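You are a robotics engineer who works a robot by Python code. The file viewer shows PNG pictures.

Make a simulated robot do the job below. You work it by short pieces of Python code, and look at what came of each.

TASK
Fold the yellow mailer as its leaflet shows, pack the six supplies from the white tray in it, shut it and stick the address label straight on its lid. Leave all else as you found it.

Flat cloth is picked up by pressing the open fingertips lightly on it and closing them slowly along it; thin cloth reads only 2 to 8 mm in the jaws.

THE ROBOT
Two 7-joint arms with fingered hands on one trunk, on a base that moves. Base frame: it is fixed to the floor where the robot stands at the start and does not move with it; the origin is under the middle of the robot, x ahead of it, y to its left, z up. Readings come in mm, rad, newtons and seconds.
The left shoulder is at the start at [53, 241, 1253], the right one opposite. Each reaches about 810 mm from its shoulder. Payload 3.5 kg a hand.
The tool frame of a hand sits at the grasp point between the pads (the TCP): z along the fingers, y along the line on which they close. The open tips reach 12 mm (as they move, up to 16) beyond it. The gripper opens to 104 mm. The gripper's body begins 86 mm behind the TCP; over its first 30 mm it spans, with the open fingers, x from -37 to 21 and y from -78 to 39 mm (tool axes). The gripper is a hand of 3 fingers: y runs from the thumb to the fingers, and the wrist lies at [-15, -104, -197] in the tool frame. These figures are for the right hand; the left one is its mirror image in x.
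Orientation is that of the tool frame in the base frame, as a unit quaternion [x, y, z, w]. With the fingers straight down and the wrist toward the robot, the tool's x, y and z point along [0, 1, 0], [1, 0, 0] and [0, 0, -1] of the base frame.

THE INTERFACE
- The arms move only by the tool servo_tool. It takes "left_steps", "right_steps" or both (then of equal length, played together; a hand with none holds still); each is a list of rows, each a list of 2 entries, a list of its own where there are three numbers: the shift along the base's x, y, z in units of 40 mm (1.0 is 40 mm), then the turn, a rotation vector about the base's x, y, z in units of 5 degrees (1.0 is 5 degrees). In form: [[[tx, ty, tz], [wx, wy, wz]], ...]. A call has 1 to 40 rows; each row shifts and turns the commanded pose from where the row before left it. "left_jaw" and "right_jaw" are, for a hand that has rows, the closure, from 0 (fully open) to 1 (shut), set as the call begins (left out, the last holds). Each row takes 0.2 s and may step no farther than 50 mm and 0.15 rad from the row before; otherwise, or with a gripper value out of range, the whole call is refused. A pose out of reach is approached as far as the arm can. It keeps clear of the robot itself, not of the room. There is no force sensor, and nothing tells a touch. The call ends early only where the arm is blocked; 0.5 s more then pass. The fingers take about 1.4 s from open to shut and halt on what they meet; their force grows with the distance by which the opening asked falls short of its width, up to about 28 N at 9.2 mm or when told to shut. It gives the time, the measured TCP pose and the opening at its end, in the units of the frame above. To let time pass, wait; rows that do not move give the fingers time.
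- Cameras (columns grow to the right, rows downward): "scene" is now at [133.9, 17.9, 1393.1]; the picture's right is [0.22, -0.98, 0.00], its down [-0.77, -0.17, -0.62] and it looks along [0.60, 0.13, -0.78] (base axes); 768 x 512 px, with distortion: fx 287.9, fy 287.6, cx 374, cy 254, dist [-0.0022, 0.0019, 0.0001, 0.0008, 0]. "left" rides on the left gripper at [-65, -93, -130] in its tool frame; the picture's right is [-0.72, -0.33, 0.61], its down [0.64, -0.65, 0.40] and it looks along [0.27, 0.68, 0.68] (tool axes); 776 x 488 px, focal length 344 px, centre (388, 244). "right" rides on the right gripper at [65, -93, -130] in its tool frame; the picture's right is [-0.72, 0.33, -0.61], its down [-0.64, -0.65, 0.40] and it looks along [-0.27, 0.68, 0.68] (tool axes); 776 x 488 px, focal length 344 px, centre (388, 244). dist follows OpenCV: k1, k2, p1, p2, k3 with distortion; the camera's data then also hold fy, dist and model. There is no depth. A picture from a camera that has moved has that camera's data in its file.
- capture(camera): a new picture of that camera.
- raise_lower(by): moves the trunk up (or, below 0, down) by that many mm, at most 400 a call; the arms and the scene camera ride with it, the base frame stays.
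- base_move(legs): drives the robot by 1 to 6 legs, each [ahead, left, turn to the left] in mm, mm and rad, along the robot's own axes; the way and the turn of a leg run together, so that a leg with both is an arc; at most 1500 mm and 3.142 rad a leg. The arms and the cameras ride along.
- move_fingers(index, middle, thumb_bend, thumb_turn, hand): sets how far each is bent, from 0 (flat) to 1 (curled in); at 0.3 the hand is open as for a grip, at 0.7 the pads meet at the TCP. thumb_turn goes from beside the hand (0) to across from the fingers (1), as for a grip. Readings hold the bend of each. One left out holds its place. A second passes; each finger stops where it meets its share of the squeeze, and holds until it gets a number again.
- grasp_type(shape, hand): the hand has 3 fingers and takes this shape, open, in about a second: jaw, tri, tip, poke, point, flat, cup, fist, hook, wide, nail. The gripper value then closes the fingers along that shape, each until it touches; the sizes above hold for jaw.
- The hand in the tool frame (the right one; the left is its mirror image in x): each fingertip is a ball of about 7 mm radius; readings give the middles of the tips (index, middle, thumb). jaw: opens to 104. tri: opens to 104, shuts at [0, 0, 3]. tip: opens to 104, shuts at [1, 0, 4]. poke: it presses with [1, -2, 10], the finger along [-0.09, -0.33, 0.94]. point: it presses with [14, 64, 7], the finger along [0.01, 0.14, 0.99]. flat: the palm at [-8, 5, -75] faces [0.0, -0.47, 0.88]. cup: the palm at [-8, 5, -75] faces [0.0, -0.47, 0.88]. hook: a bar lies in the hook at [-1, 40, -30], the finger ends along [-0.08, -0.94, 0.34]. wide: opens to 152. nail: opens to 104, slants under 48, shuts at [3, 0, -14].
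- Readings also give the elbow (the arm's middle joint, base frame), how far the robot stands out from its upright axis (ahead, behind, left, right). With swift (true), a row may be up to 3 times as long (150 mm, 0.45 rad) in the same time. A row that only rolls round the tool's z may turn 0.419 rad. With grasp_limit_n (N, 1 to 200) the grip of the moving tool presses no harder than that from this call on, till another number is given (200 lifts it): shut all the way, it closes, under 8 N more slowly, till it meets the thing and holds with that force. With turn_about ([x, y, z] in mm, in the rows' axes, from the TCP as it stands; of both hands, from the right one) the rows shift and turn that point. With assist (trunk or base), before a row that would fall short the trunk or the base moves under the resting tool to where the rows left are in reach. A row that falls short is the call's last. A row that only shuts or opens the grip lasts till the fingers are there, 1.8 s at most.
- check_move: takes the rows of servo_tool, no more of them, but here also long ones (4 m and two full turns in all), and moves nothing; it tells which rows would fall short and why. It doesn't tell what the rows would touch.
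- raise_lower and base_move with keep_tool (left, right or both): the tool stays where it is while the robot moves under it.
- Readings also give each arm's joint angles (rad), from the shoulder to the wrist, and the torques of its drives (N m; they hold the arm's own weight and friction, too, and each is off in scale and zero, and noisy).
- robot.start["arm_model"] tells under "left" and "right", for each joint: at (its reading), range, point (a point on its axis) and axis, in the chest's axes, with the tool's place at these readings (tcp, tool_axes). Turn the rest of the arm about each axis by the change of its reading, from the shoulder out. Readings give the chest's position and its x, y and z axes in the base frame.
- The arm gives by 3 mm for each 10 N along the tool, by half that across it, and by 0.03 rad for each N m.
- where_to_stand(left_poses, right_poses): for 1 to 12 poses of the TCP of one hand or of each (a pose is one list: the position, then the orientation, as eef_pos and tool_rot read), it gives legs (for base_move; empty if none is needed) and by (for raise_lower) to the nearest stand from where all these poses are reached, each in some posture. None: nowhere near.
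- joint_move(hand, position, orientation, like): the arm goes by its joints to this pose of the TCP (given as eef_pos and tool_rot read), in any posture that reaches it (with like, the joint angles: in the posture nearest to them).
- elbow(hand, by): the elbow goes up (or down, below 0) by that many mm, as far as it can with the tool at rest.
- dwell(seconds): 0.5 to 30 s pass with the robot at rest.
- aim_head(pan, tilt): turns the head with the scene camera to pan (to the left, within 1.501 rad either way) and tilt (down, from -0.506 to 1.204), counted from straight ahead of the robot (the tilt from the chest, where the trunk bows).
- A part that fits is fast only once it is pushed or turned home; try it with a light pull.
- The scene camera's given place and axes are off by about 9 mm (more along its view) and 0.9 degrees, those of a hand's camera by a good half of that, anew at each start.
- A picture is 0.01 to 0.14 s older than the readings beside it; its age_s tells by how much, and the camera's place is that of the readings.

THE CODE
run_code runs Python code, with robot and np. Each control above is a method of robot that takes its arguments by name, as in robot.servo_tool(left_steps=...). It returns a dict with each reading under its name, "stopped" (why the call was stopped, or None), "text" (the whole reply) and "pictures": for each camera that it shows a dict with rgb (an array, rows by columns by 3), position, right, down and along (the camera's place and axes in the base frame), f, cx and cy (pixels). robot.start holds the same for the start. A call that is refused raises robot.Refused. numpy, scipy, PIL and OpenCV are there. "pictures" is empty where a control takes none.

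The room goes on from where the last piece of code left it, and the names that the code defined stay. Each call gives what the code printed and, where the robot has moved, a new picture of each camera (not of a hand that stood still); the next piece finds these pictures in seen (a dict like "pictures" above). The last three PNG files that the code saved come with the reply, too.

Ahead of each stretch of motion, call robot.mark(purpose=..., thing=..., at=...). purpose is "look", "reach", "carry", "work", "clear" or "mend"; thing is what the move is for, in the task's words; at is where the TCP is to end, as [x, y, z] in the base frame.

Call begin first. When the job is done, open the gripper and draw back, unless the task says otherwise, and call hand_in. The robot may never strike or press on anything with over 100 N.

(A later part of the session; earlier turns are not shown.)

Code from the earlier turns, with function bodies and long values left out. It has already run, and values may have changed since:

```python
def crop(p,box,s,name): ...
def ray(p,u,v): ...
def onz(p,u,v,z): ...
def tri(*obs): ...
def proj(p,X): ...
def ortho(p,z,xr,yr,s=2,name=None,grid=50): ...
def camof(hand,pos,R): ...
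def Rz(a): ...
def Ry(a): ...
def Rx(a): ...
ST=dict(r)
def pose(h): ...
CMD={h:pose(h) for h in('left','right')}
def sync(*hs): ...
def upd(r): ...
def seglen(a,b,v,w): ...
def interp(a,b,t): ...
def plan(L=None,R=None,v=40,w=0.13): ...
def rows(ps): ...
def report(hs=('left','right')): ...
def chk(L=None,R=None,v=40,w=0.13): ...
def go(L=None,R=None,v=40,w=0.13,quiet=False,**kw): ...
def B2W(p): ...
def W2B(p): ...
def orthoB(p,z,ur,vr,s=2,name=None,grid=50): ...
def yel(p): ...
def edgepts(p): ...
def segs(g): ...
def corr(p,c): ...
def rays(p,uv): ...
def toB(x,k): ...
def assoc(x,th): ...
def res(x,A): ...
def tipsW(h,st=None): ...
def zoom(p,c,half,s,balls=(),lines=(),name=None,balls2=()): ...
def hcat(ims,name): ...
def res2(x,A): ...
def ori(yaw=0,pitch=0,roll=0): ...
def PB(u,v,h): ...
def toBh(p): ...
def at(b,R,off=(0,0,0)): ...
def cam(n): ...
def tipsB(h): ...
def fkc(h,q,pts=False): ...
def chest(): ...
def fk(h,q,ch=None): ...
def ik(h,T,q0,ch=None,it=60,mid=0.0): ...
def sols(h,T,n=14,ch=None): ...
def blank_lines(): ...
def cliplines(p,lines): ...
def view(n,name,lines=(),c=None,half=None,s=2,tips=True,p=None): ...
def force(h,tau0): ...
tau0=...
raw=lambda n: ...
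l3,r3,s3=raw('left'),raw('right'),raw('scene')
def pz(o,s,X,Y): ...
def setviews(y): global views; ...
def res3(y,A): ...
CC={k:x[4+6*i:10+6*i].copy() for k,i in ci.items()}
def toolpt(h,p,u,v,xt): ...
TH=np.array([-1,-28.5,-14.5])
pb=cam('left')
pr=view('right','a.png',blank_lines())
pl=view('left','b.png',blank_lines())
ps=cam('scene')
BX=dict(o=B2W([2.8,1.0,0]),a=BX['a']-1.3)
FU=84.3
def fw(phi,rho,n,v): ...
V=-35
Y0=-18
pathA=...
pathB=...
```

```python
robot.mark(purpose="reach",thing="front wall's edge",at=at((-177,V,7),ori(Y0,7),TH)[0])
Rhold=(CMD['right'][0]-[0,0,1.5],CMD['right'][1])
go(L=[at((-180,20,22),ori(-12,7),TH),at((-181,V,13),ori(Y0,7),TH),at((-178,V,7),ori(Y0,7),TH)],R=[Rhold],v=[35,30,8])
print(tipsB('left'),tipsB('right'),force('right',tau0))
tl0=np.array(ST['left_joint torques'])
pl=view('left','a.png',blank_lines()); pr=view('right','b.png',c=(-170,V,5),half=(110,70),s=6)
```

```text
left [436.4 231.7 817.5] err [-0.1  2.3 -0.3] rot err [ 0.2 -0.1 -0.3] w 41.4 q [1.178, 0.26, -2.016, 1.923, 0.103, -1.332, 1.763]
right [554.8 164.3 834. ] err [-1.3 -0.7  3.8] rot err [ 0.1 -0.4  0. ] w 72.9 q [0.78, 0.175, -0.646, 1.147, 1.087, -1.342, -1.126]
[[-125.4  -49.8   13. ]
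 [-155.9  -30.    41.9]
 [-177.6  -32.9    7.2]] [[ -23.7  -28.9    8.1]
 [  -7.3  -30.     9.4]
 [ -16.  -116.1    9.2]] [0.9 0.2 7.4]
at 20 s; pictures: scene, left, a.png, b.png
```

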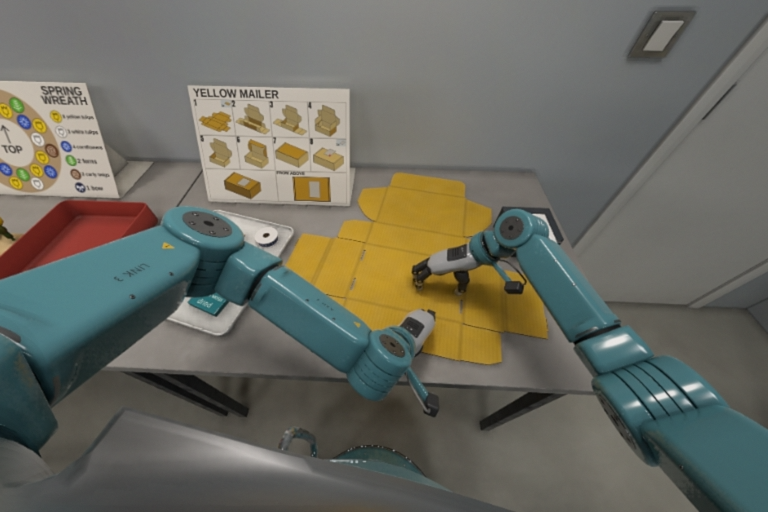

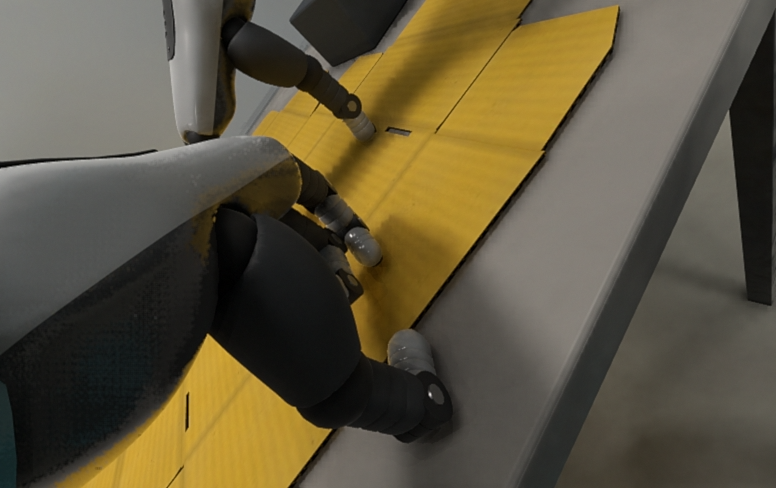

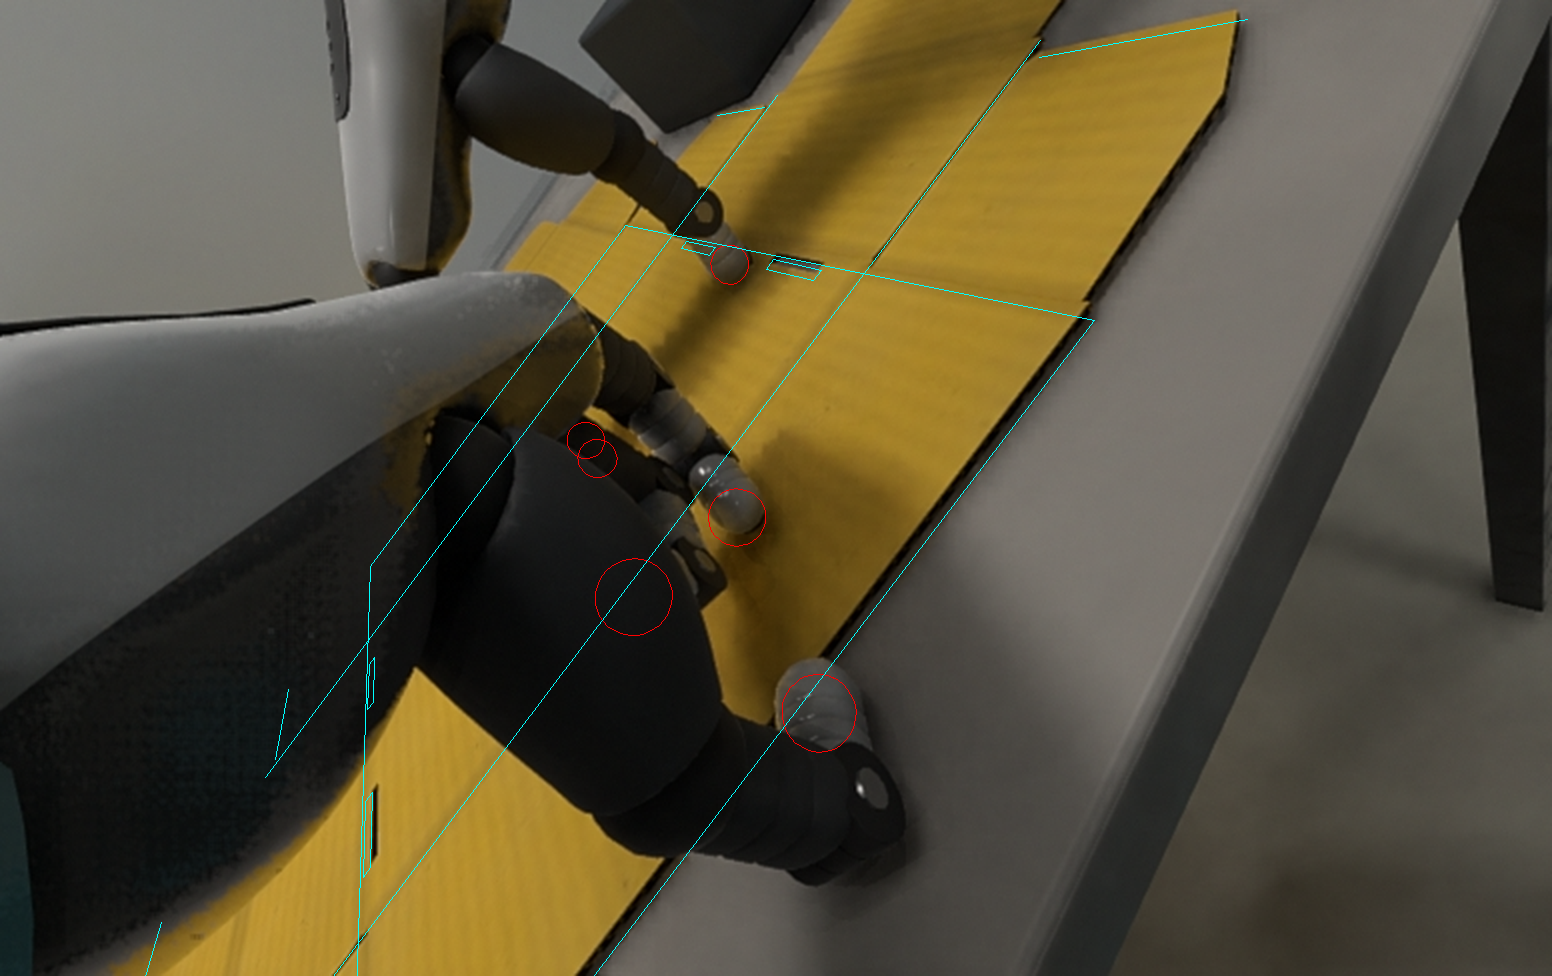

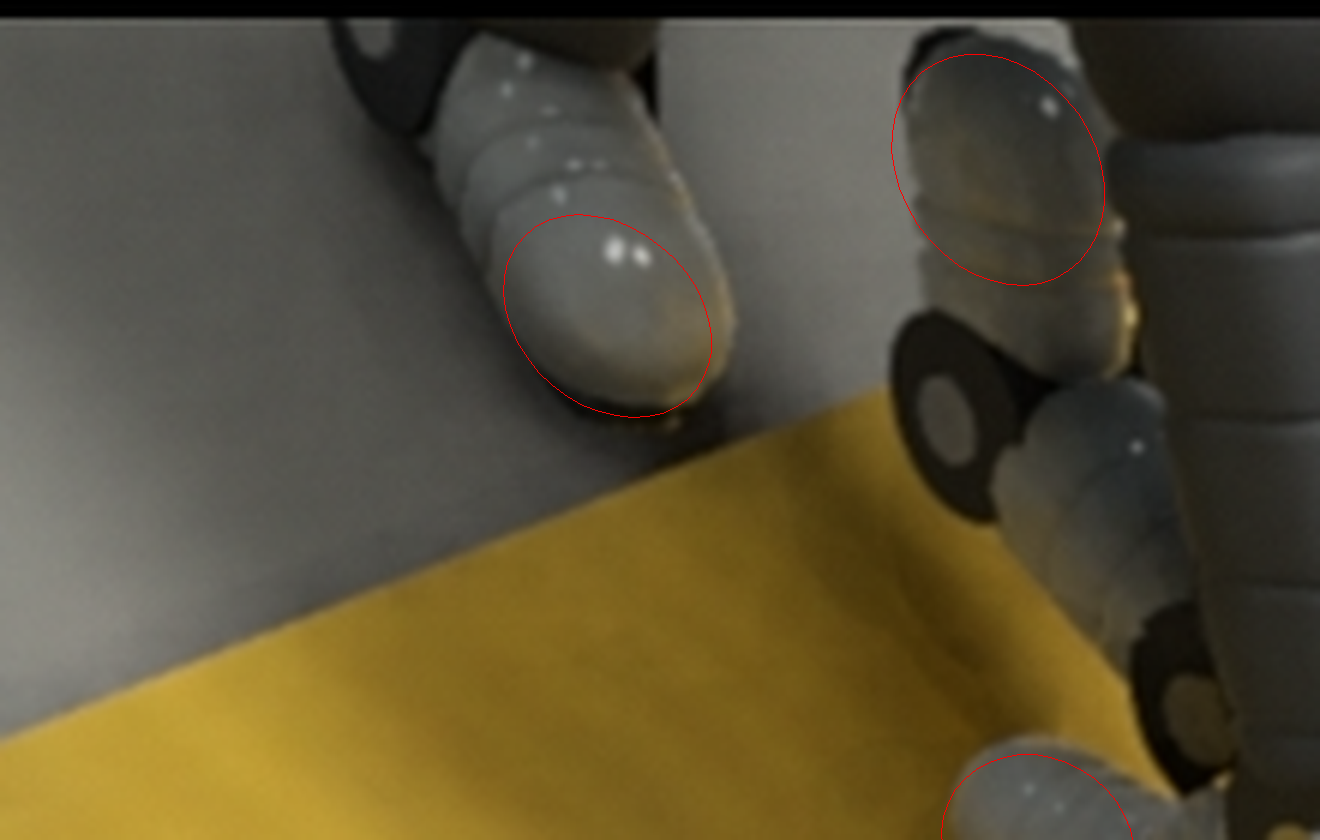

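```python
robot.mark(purpose="work",thing="front wall: fold up",at=pathB[2][0])
go(L=[at((-171.5,V,6.5),ori(Y0,7),TH)]+pathB[:3],v=[3.5,4,5,6],w=0.07)
print(tipsB('left'),force('left',tl0),ST['left_width'])
pr=view('right','b.png',c=(-160,V,25),half=(150,100),s=4)
```

```text
left [453.1 225.5 857.6] err [-1.1  1.9  1.9] rot err [-0.4 -0.2 -0.1] w 41.8 q [1.157, 0.281, -2.093, 1.991, -0.276, -1.477, 1.885]
[[-113.9  -48.7   60.4]
 [-151.4  -26.6   76.7]
 [-163.3  -33.7   36.9]] [ 0.1 -1.2 -1.7] 41.8
at 23 s; pictures: scene, left, b.png
```

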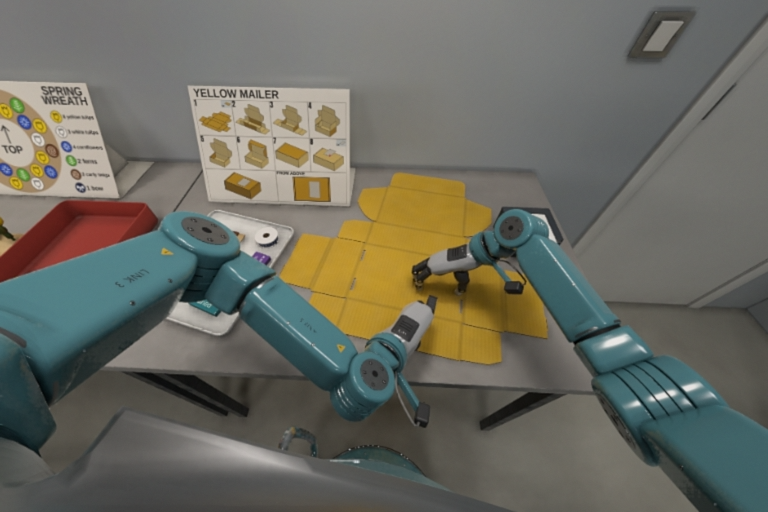

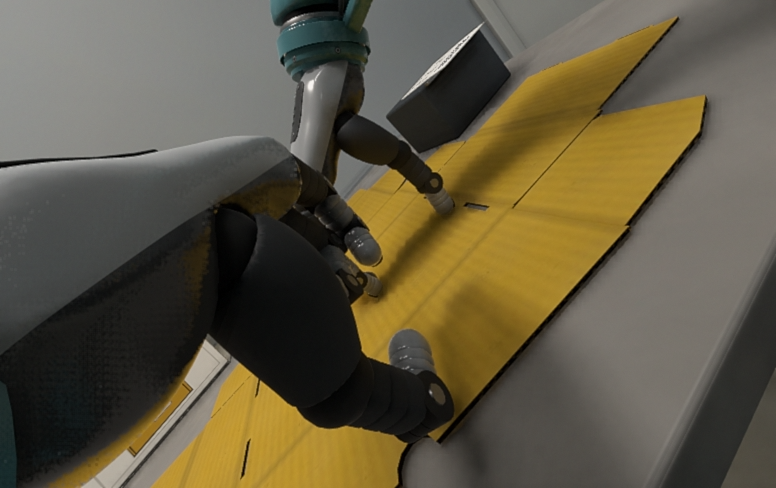

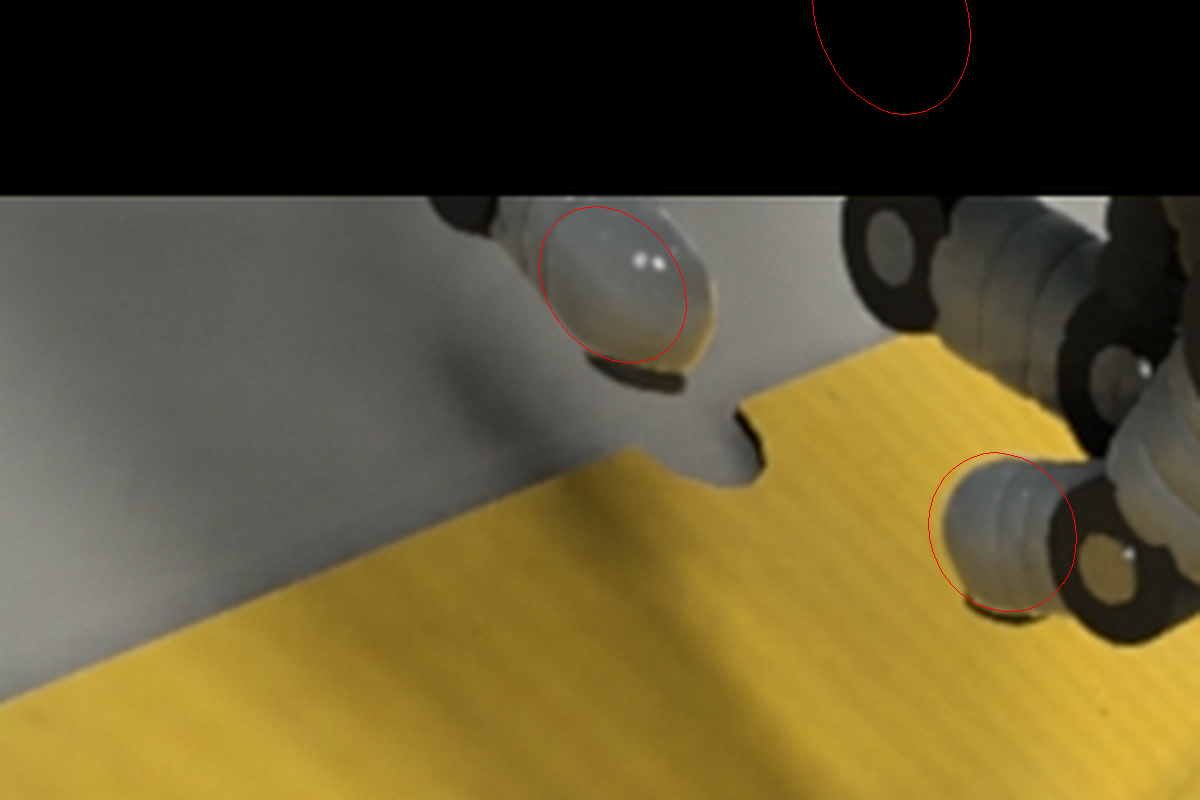

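```python
r4=seen['right'] if 'right' in seen else None
r5=raw('right')
def colcross(p,cols,r0,r1_):
    y_=yel(p); out=[]
    for c in cols:
        s_=y_[r0:r1_,c-1:c+2].mean(1); k=np.argmax(s_>55); out.append(round(r0+k-1+(55-s_[k-1])/(s_[k]-s_[k-1]),1))
    return out
print(colcross(r3,[10,60,110],40,200),colcross(r5,[10,60,110],40,200))
q=corr(r5,CC['right'])
for c,rw in zip([10,60,110],colcross(r5,[10,60,110],40,200)): print(toBh(onz(q,c,rw,826.5)))
zoom(q,(270,370),(130,90),5,lines=cliplines(q,blank_lines()),name='a.png')
```

```text
[np.float64(146.5), np.float64(124.5), np.float64(102.5)] [np.float64(147.1), np.float64(126.5), np.float64(106.0)]
[-165.66 -114.45    4.8 ]
[-165.71  -97.97    4.8 ]
[-165.73  -77.82    4.8 ]
at 23 s; pictures: a.png
```

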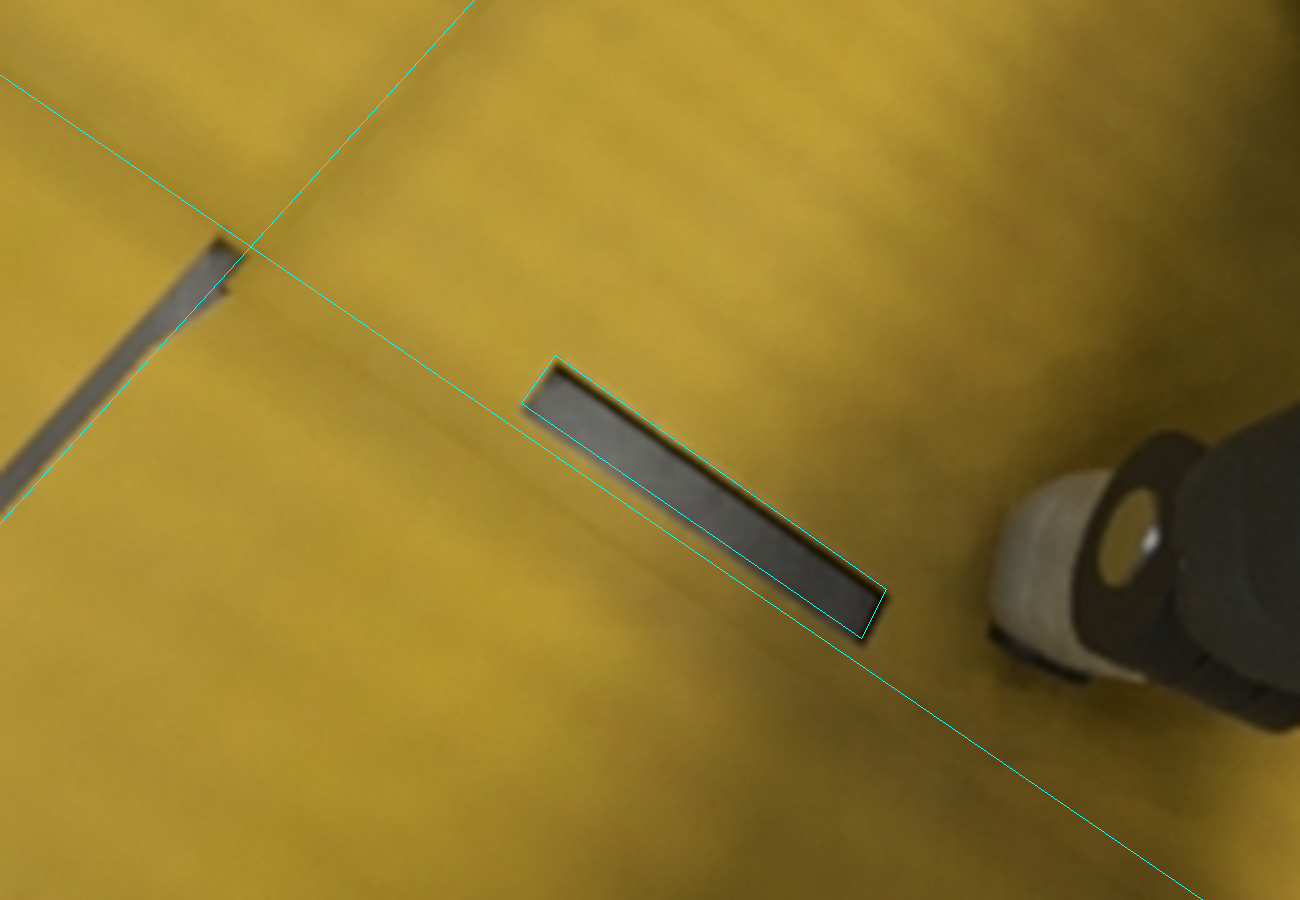

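```python
robot.mark(purpose="mend",thing="front wall's edge",at=at((-169,V,6.5),ori(Y0,7),TH)[0])
go(L=[at((-178,V,22),ori(Y0,12),TH),at((-176,V,7),ori(Y0,7),TH)],v=[20,10])
tl0=np.array(ST['left_joint torques'])
def rowcross(p,rows_,c0,c1,thr=35):
    y_=yel(p); out=[]
    for r_ in rows_:
        s_=y_[r_-1:r_+2,c0:c1].mean(0)[::-1]; k=np.argmax(s_>thr); out.append(float(round(c1-1-(k-1+(thr-s_[k-1])/(s_[k]-s_[k-1])),1)))
    return out
ims=[]
for u in(-174,-172,-170,-168):
    go(L=[at((u,V,6.5),ori(Y0,7),TH)],quiet=True)
    a,b=cam('left'),cam('right'); print(u,tipsB('left')[2],rowcross(a,[315,280],390,520),np.array(colcross(b,[10,110],40,200)),force('left',tl0),ST['left_width'])
    ims.append(zoom(b,proj(b,PB(-170,V+3,5)),45,5))
hcat(ims,'a.png')
```

```text
left [438.9 231.5 819. ] err [0.5 2.6 1.2] rot err [-0.5 -0.3  0.1] w 41.8 q [1.176, 0.264, -2.018, 1.918, 0.094, -1.325, 1.773]
-174 [-174.3  -32.8    8. ] [427.3, 454.7] [146.9 105.8] [-0.9 -0.2 -1.3] 41.8
-172 [-173.8  -32.1    7.7] [431.0, 458.3] [147.2 106. ] [-1.9 -2.  -2.4] 41.8
-170 [-173.9  -32.7    6.4] [433.4, 460.6] [148.1 106.7] [-4.1  0.2 -1.2] 41.8
-168 [-172.6  -33.3    7.4] [435.9, 463.0] [150.5 108.8] [-6.   0.1 -1. ] 41.9
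at 26 s; pictures: scene, left, a.png
```

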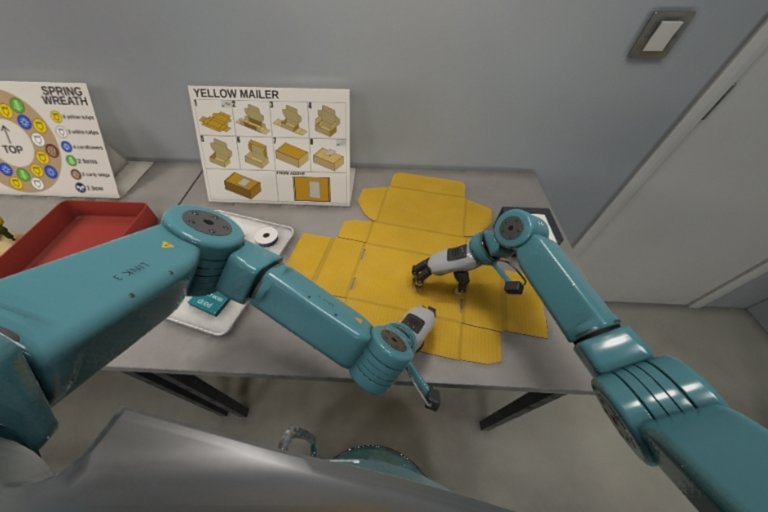

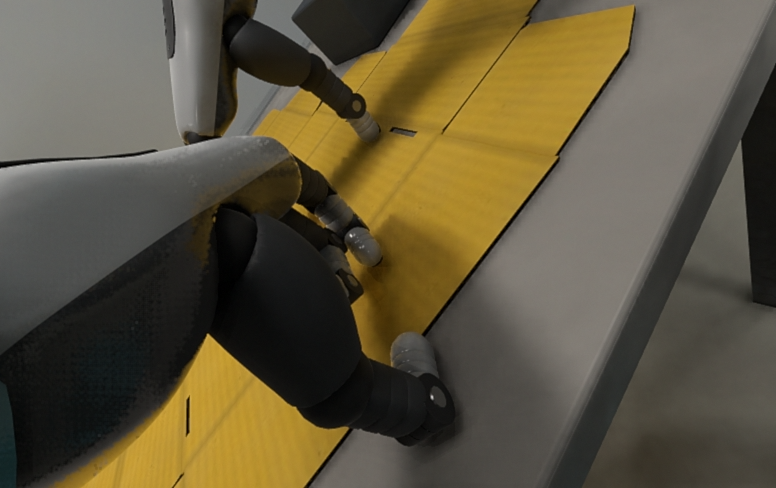

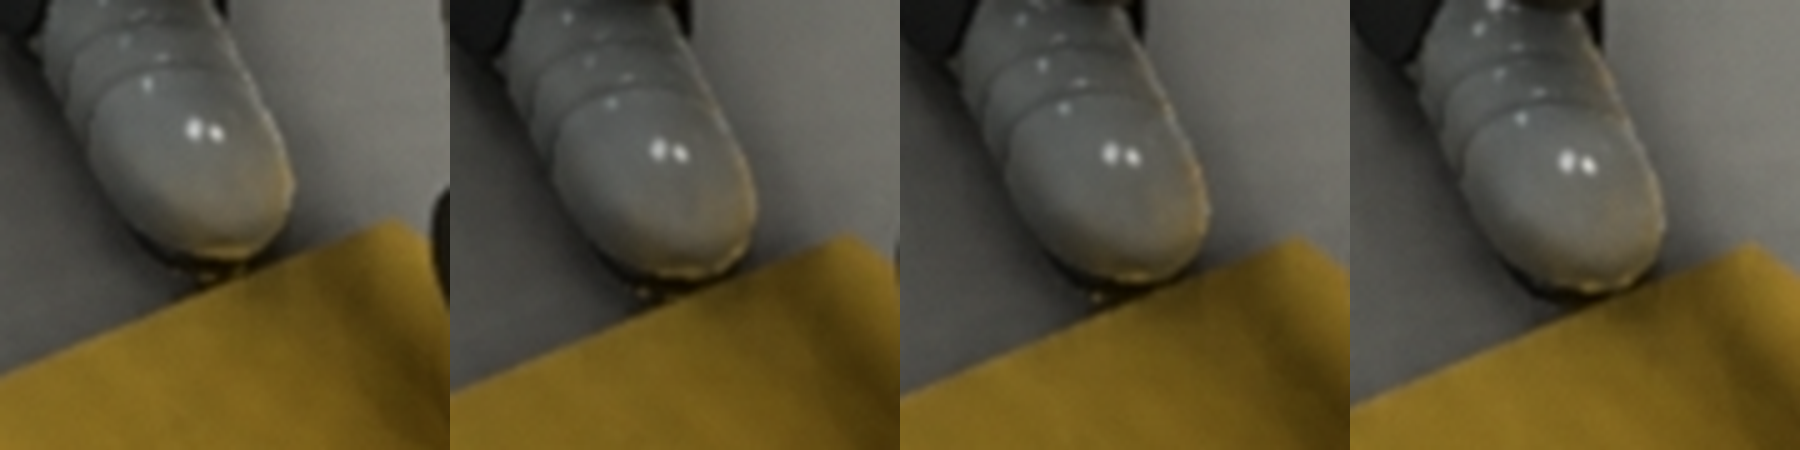

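```python
robot.mark(purpose="work",thing="front wall: fold up",at=at(fw(25,82,0,V),ori(Y0,20),TH)[0])
ims=[]
for b_,p_ in[((-167.5,V,10),8),((-167,V,14),10),((-166.3,V,19),13),((-165,V,25),16)]:
    go(L=[at(b_,ori(Y0,p_),TH)],quiet=True,v=3)
    a,b=cam('left'),cam('right'); rc_=rowcross(a,[315,280],390,560); print(b_,tipsB('left')[2],rc_,np.array(colcross(b,[10,110],20,200)),force('left',tl0),ST['left_width'])
    ims.append(zoom(b,proj(b,PB(*b_)),45,5))
    if rc_[0]>445: break
hcat(ims,'a.png')
```

```text
(-167.5, -35, 10) [-170.4  -32.7   10.3] [431.3, 458.9] [152.5 110.6] [-5.3 -0.6 -2.6] 41.7
(-167, -35, 14) [-168.2  -32.4   17. ] [453.3, 481.3] [160.6 117.3] [-0.9 -0.8 -1.2] 42.2
at 28 s; pictures: scene, left, a.png
```

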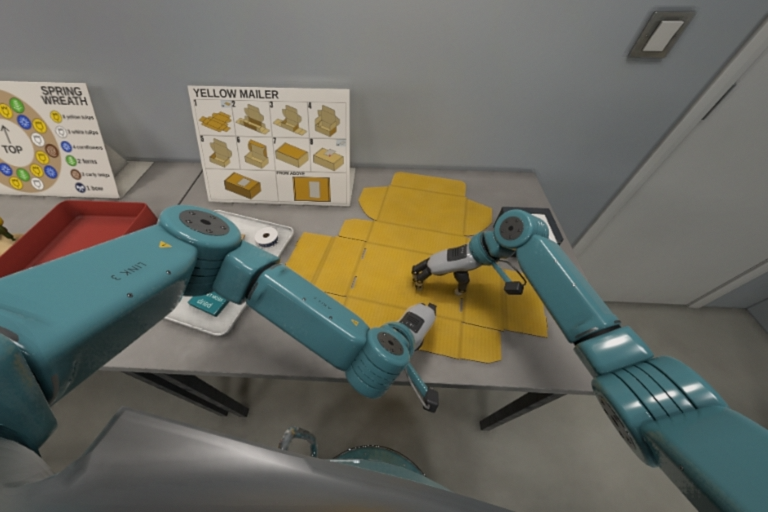

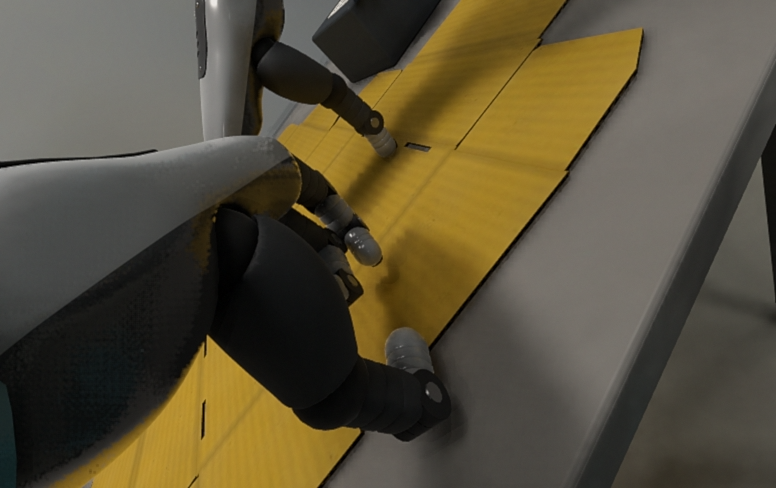

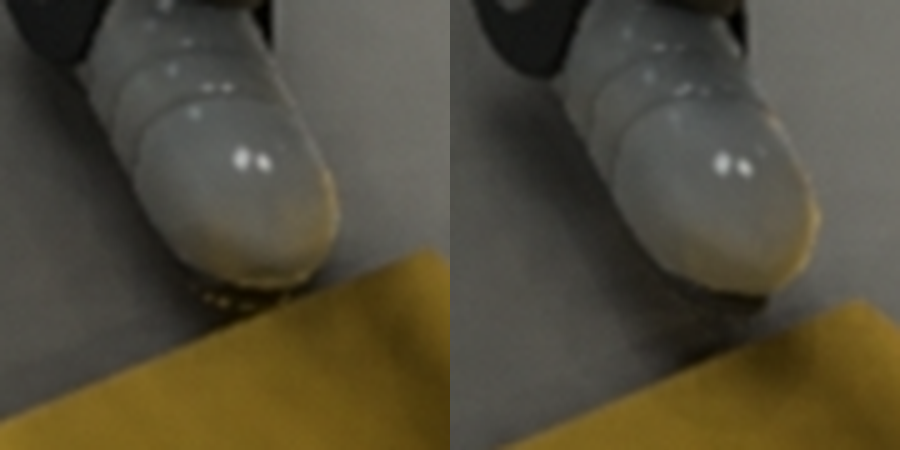

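```python
r6=cam('right'); l6=cam('left')
hcat([zoom(q,(340,320),(120,110),4),zoom(r6,(340,320),(120,110),4)],'a.png')
print(tipsB('right'),force('right',tau0),pose('right')[0]-CMD['right'][0])
hcat([zoom(l6,(560,130),(110,110),5),zoom(r6,(200,50),(70,50),6)],'b.png')
```

```text
[[ -23.8  -28.8    8. ]
 [  -7.7  -29.1    9. ]
 [ -15.4 -116.6    9.4]] [1.6 0.1 7.6] [-1.48 -0.64  3.7 ]
at 28 s; pictures: a.png, b.png
```

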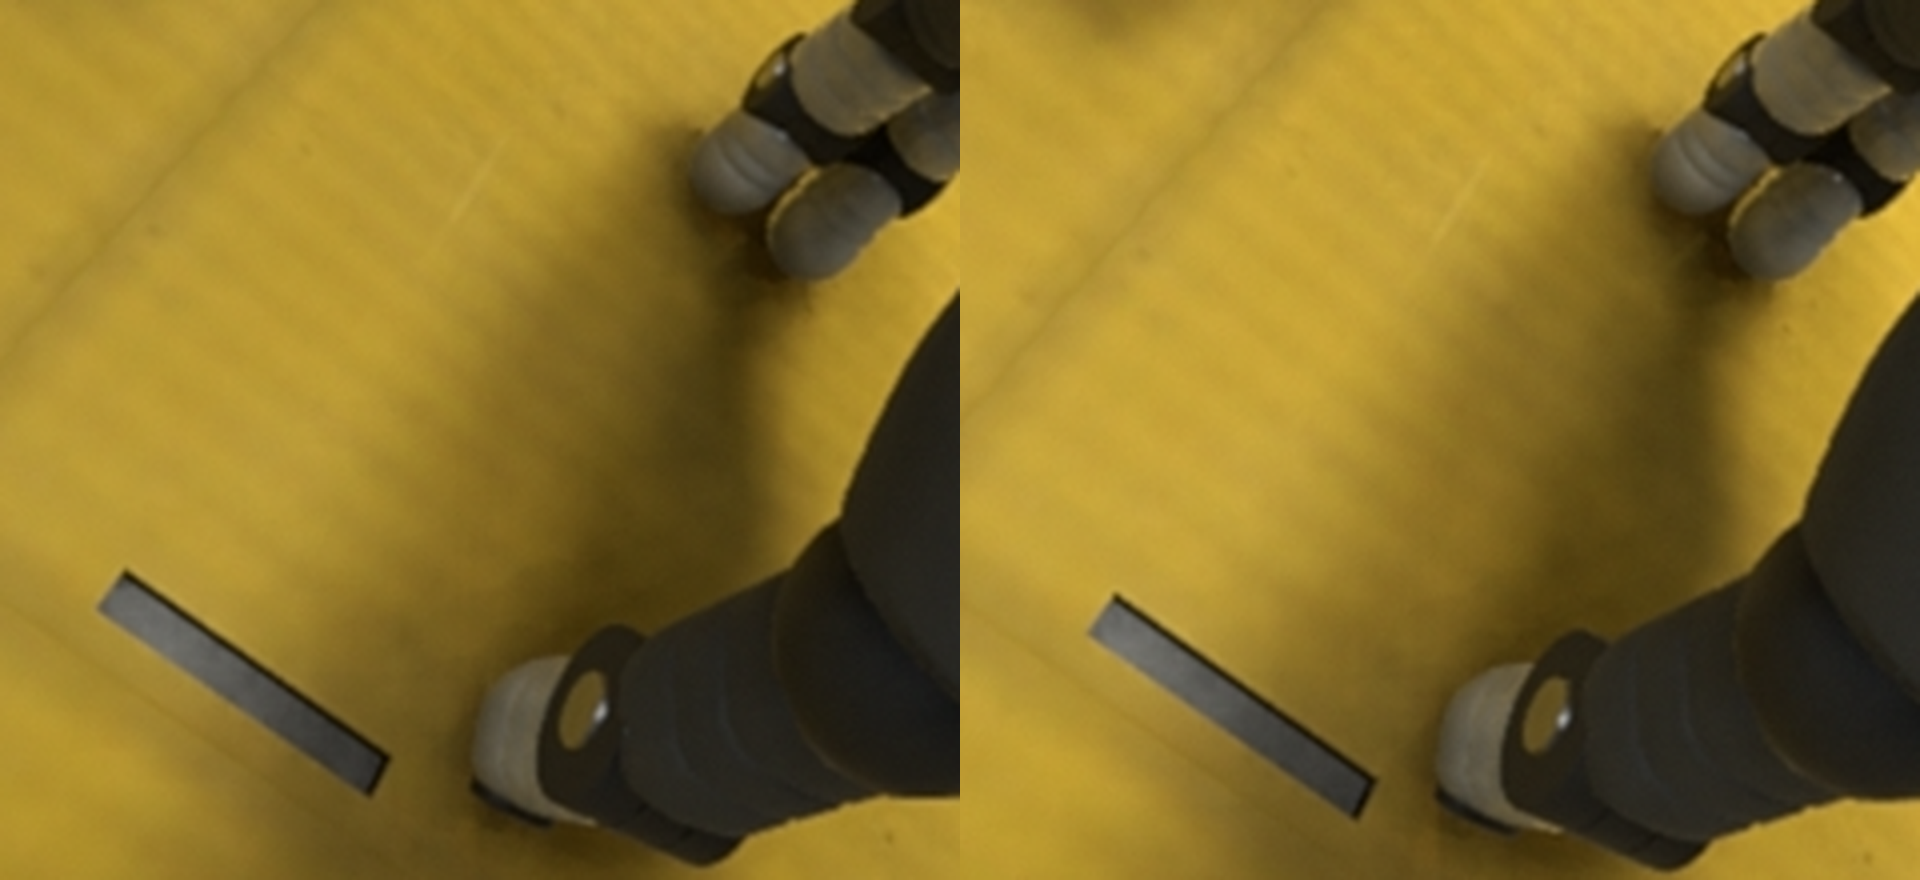

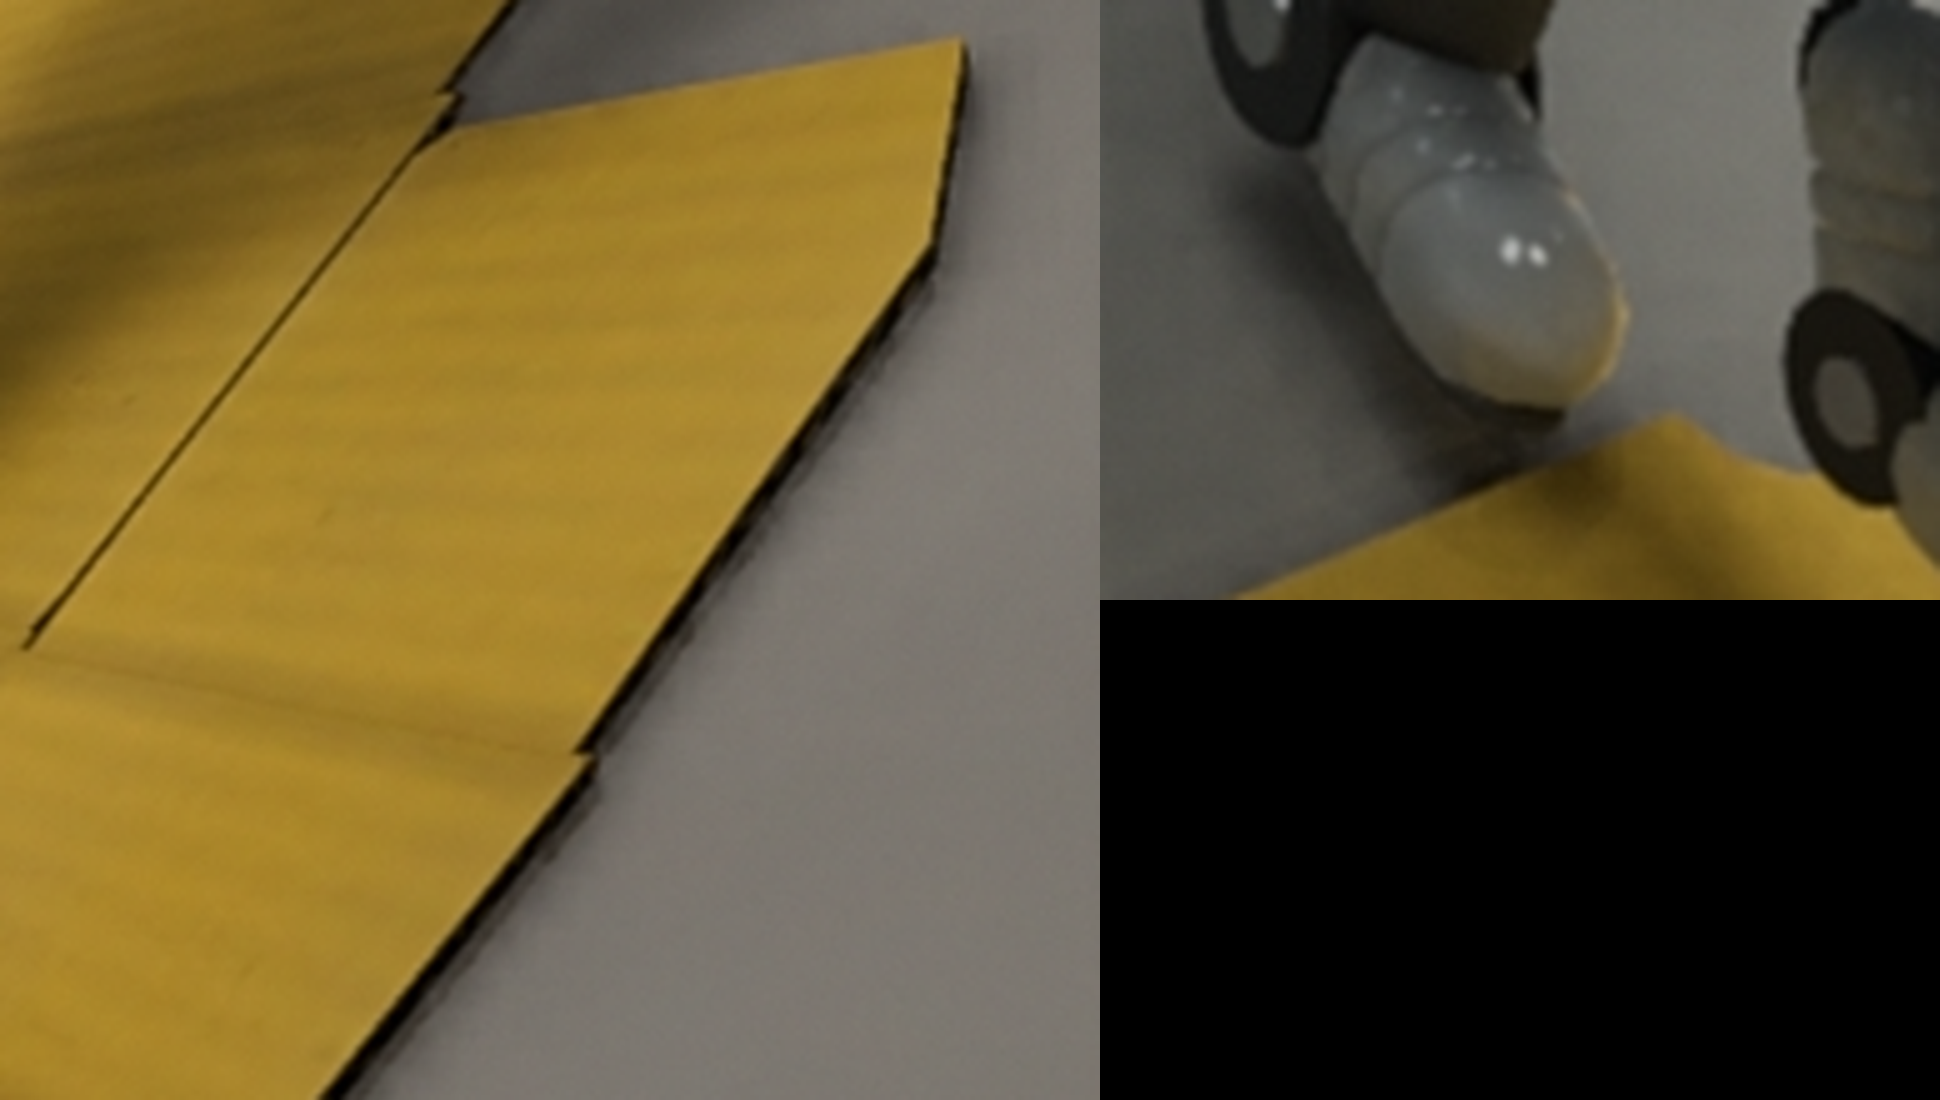

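```python
BX=dict(o=B2W([3.6,0,0]),a=BX['a'])
robot.mark(purpose="mend",thing="floor of the mailer (firmer hold)",at=PB(-20,-55,6))
go(R=[at((-19,-62,20),ori(90))],L=[at((-177,V,14),ori(Y0,7),TH)],v=12)
go(R=[at((-20,-55,18),ori(90)),at((-20,-55,17),ori(90)),at((-20,-55,15),ori(90))],right_jaw=0.0,v=3,L=[at((-177,V,9),ori(Y0,7),TH),at((-176,V,7.5),ori(Y0,7),TH)])
tau0=np.array(ST['right_joint torques'])
go(R=[at((-20,-55,4),ori(90))],v=4)
print(tipsB('right'),force('right',tau0),ST['right_width'],tipsB('left'))
tl0=np.array(ST['left_joint torques'])
seq=[((-172.5,V,7.5),7),((-171,V,7.5),14),((-169,V,9),22),((-167.5,V,12),30),((-166.5,V,17),35),((-164.5,V,25),35),((-158.6,V,35.7),35)]
o=chk(L=[at(b_,ori(Y0,p_),TH) for b_,p_ in seq])
a=view('left','a.png',blank_lines())
```

```text
left [441.4 230.3 826.1] err [0.5 2.2 1.3] rot err [-0.2 -0.4 -0.2] w 41.6 q [1.187, 0.272, -1.997, 1.939, 0.113, -1.335, 1.749]
right [556.9 171.7 840.8] err [-2.6 -2.1 -0.9] rot err [0.  0.  0.1] w 74.8 q [0.782, 0.164, -0.649, 1.173, 1.07, -1.346, -1.07]
left [442.3 229.5 819.7] err [0.5 1.6 1.4] rot err [-0.2 -0.4 -0.2] w 41.6 q [1.185, 0.262, -2.014, 1.913, 0.105, -1.318, 1.766]
right [558.4 179.5 836.7] err [-2.1 -1.3  0. ] rot err [ 0.1 -0.   0.1] w 96.8 q [0.782, 0.147, -0.656, 1.15, 1.061, -1.328, -1.075]
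right [560.  181.1 833.2] err [-0.5  0.3  7.5] rot err [ 1.3 -0.8 -0.2] w 95.2 q [0.773, 0.141, -0.648, 1.129, 1.077, -1.304, -1.11]
[[ -25.6    2.3   10.4]
 [ -10.3    1.7   10.4]
 [ -20.7 -115.1    9.1]] [-0.1 -1.5 14.5] 95.2 [[-124.9  -48.8   16.3]
 [-155.7  -29.    45. ]
 [-178.9  -31.5   10.7]]
every row is in reach
left fingertips at the last pose, as now bent (base frame): [[471.0, 215.0, 890.0], [440.0, 248.0, 899.0], [432.0, 241.0, 858.0]]
at 32 s; pictures: scene, right, left, a.png
```

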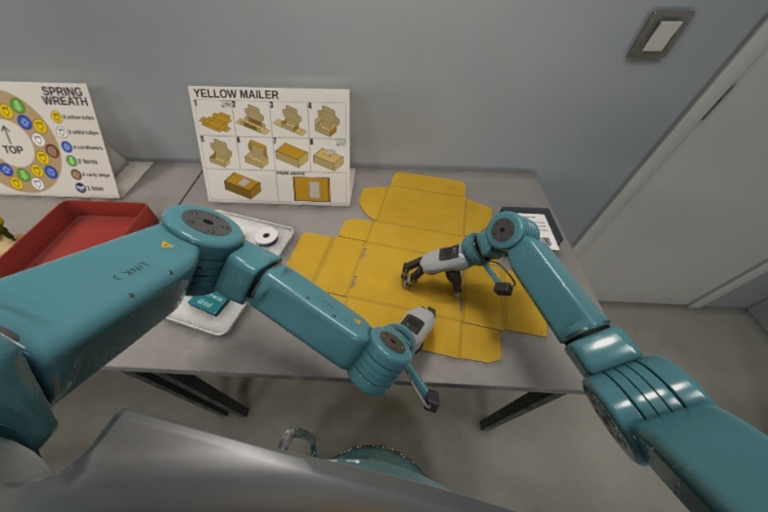

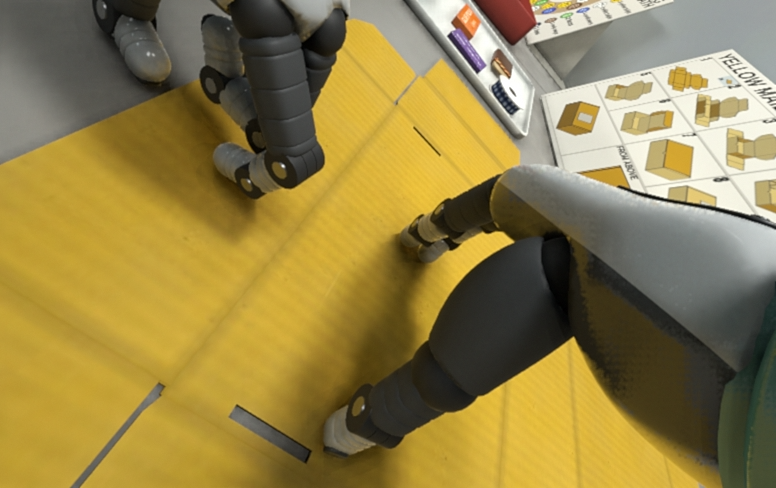

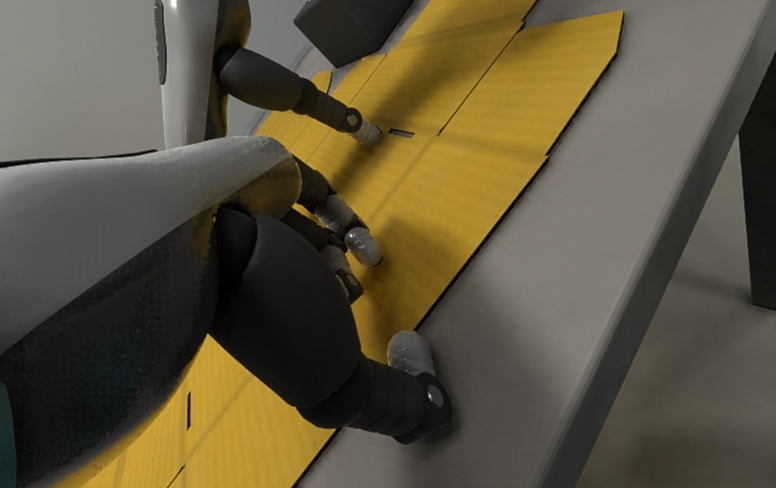

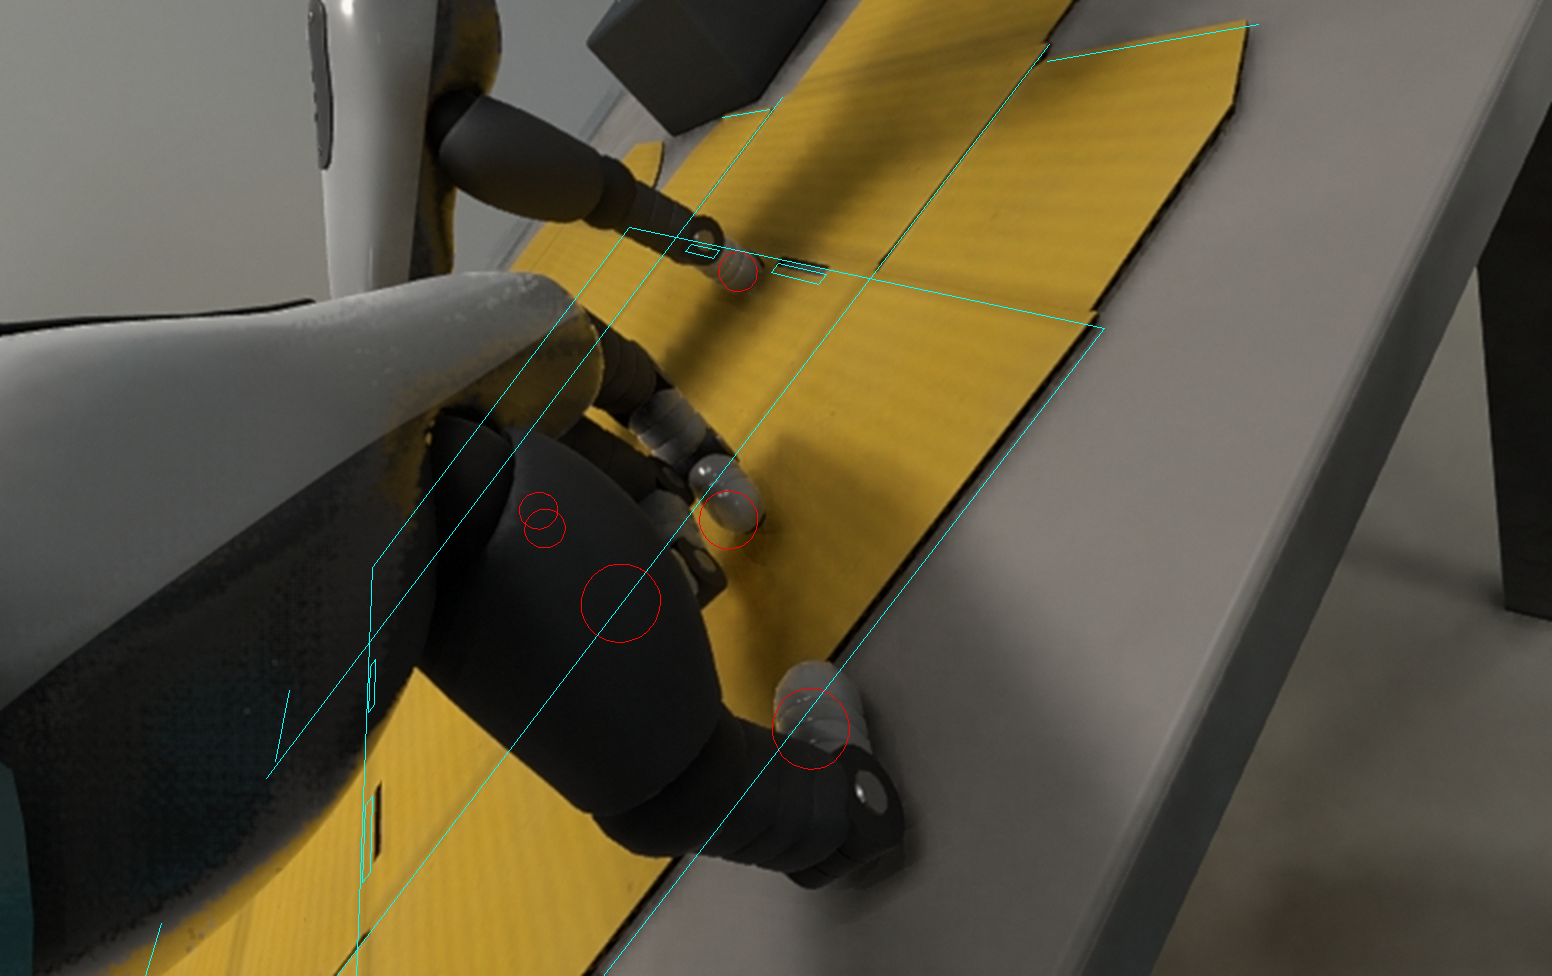

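```python
robot.mark(purpose="work",thing="front wall: fold up",at=at(seq[-1][0],ori(Y0,35),TH)[0])
seq=[((-172,V,6.3),7),((-170.5,V,6.5),14),((-168.5,V,8),22),((-167,V,11),30),((-166,V,16),35),((-164,V,24),35),((-158.6,V,35),35)]
ims=[];ims2=[]
for b_,p_ in seq:
    go(L=[at(b_,ori(Y0,p_),TH)],quiet=True,v=4,w=0.07)
    a,b=cam('left'),cam('right'); rc_=rowcross(a,[315,280],370,560); print(b_,tipsB('left')[2],rc_,np.array(colcross(b,[10,110],20,200)),force('left',tl0),ST['left_width'])
    ims.append(zoom(b,proj(b,PB(*b_)),45,3)); ims2.append(zoom(a,(430,330),68,2))
    if rc_[0]>450: break
hcat(ims,'a.png'); hcat(ims2,'b.png')
```

```text
(-172, -35, 6.3) [-174.7  -33.1    8.4] [430.1, 457.3] [159.3 116.6] [-1.2 -0.   0.5] 41.6
(-170.5, -35, 6.5) [-175.   -32.     7.4] [436.4, 465.2] [159.8 116.8] [-3.4  0.8 -0.3] 42.0
(-168.5, -35, 8) [-173.4  -33.2    9.9] [437.8, 468.4] [160.8 116.6] [-4.8  0.  -1.1] 41.7
(-167, -35, 11) [-166.4  -33.1   13.4] [466.9, 500.6] [167.4 121.4] [ 0.6 -0.8  2.1] 42.4
at 38 s; pictures: scene, right, left, a.png, b.png
```

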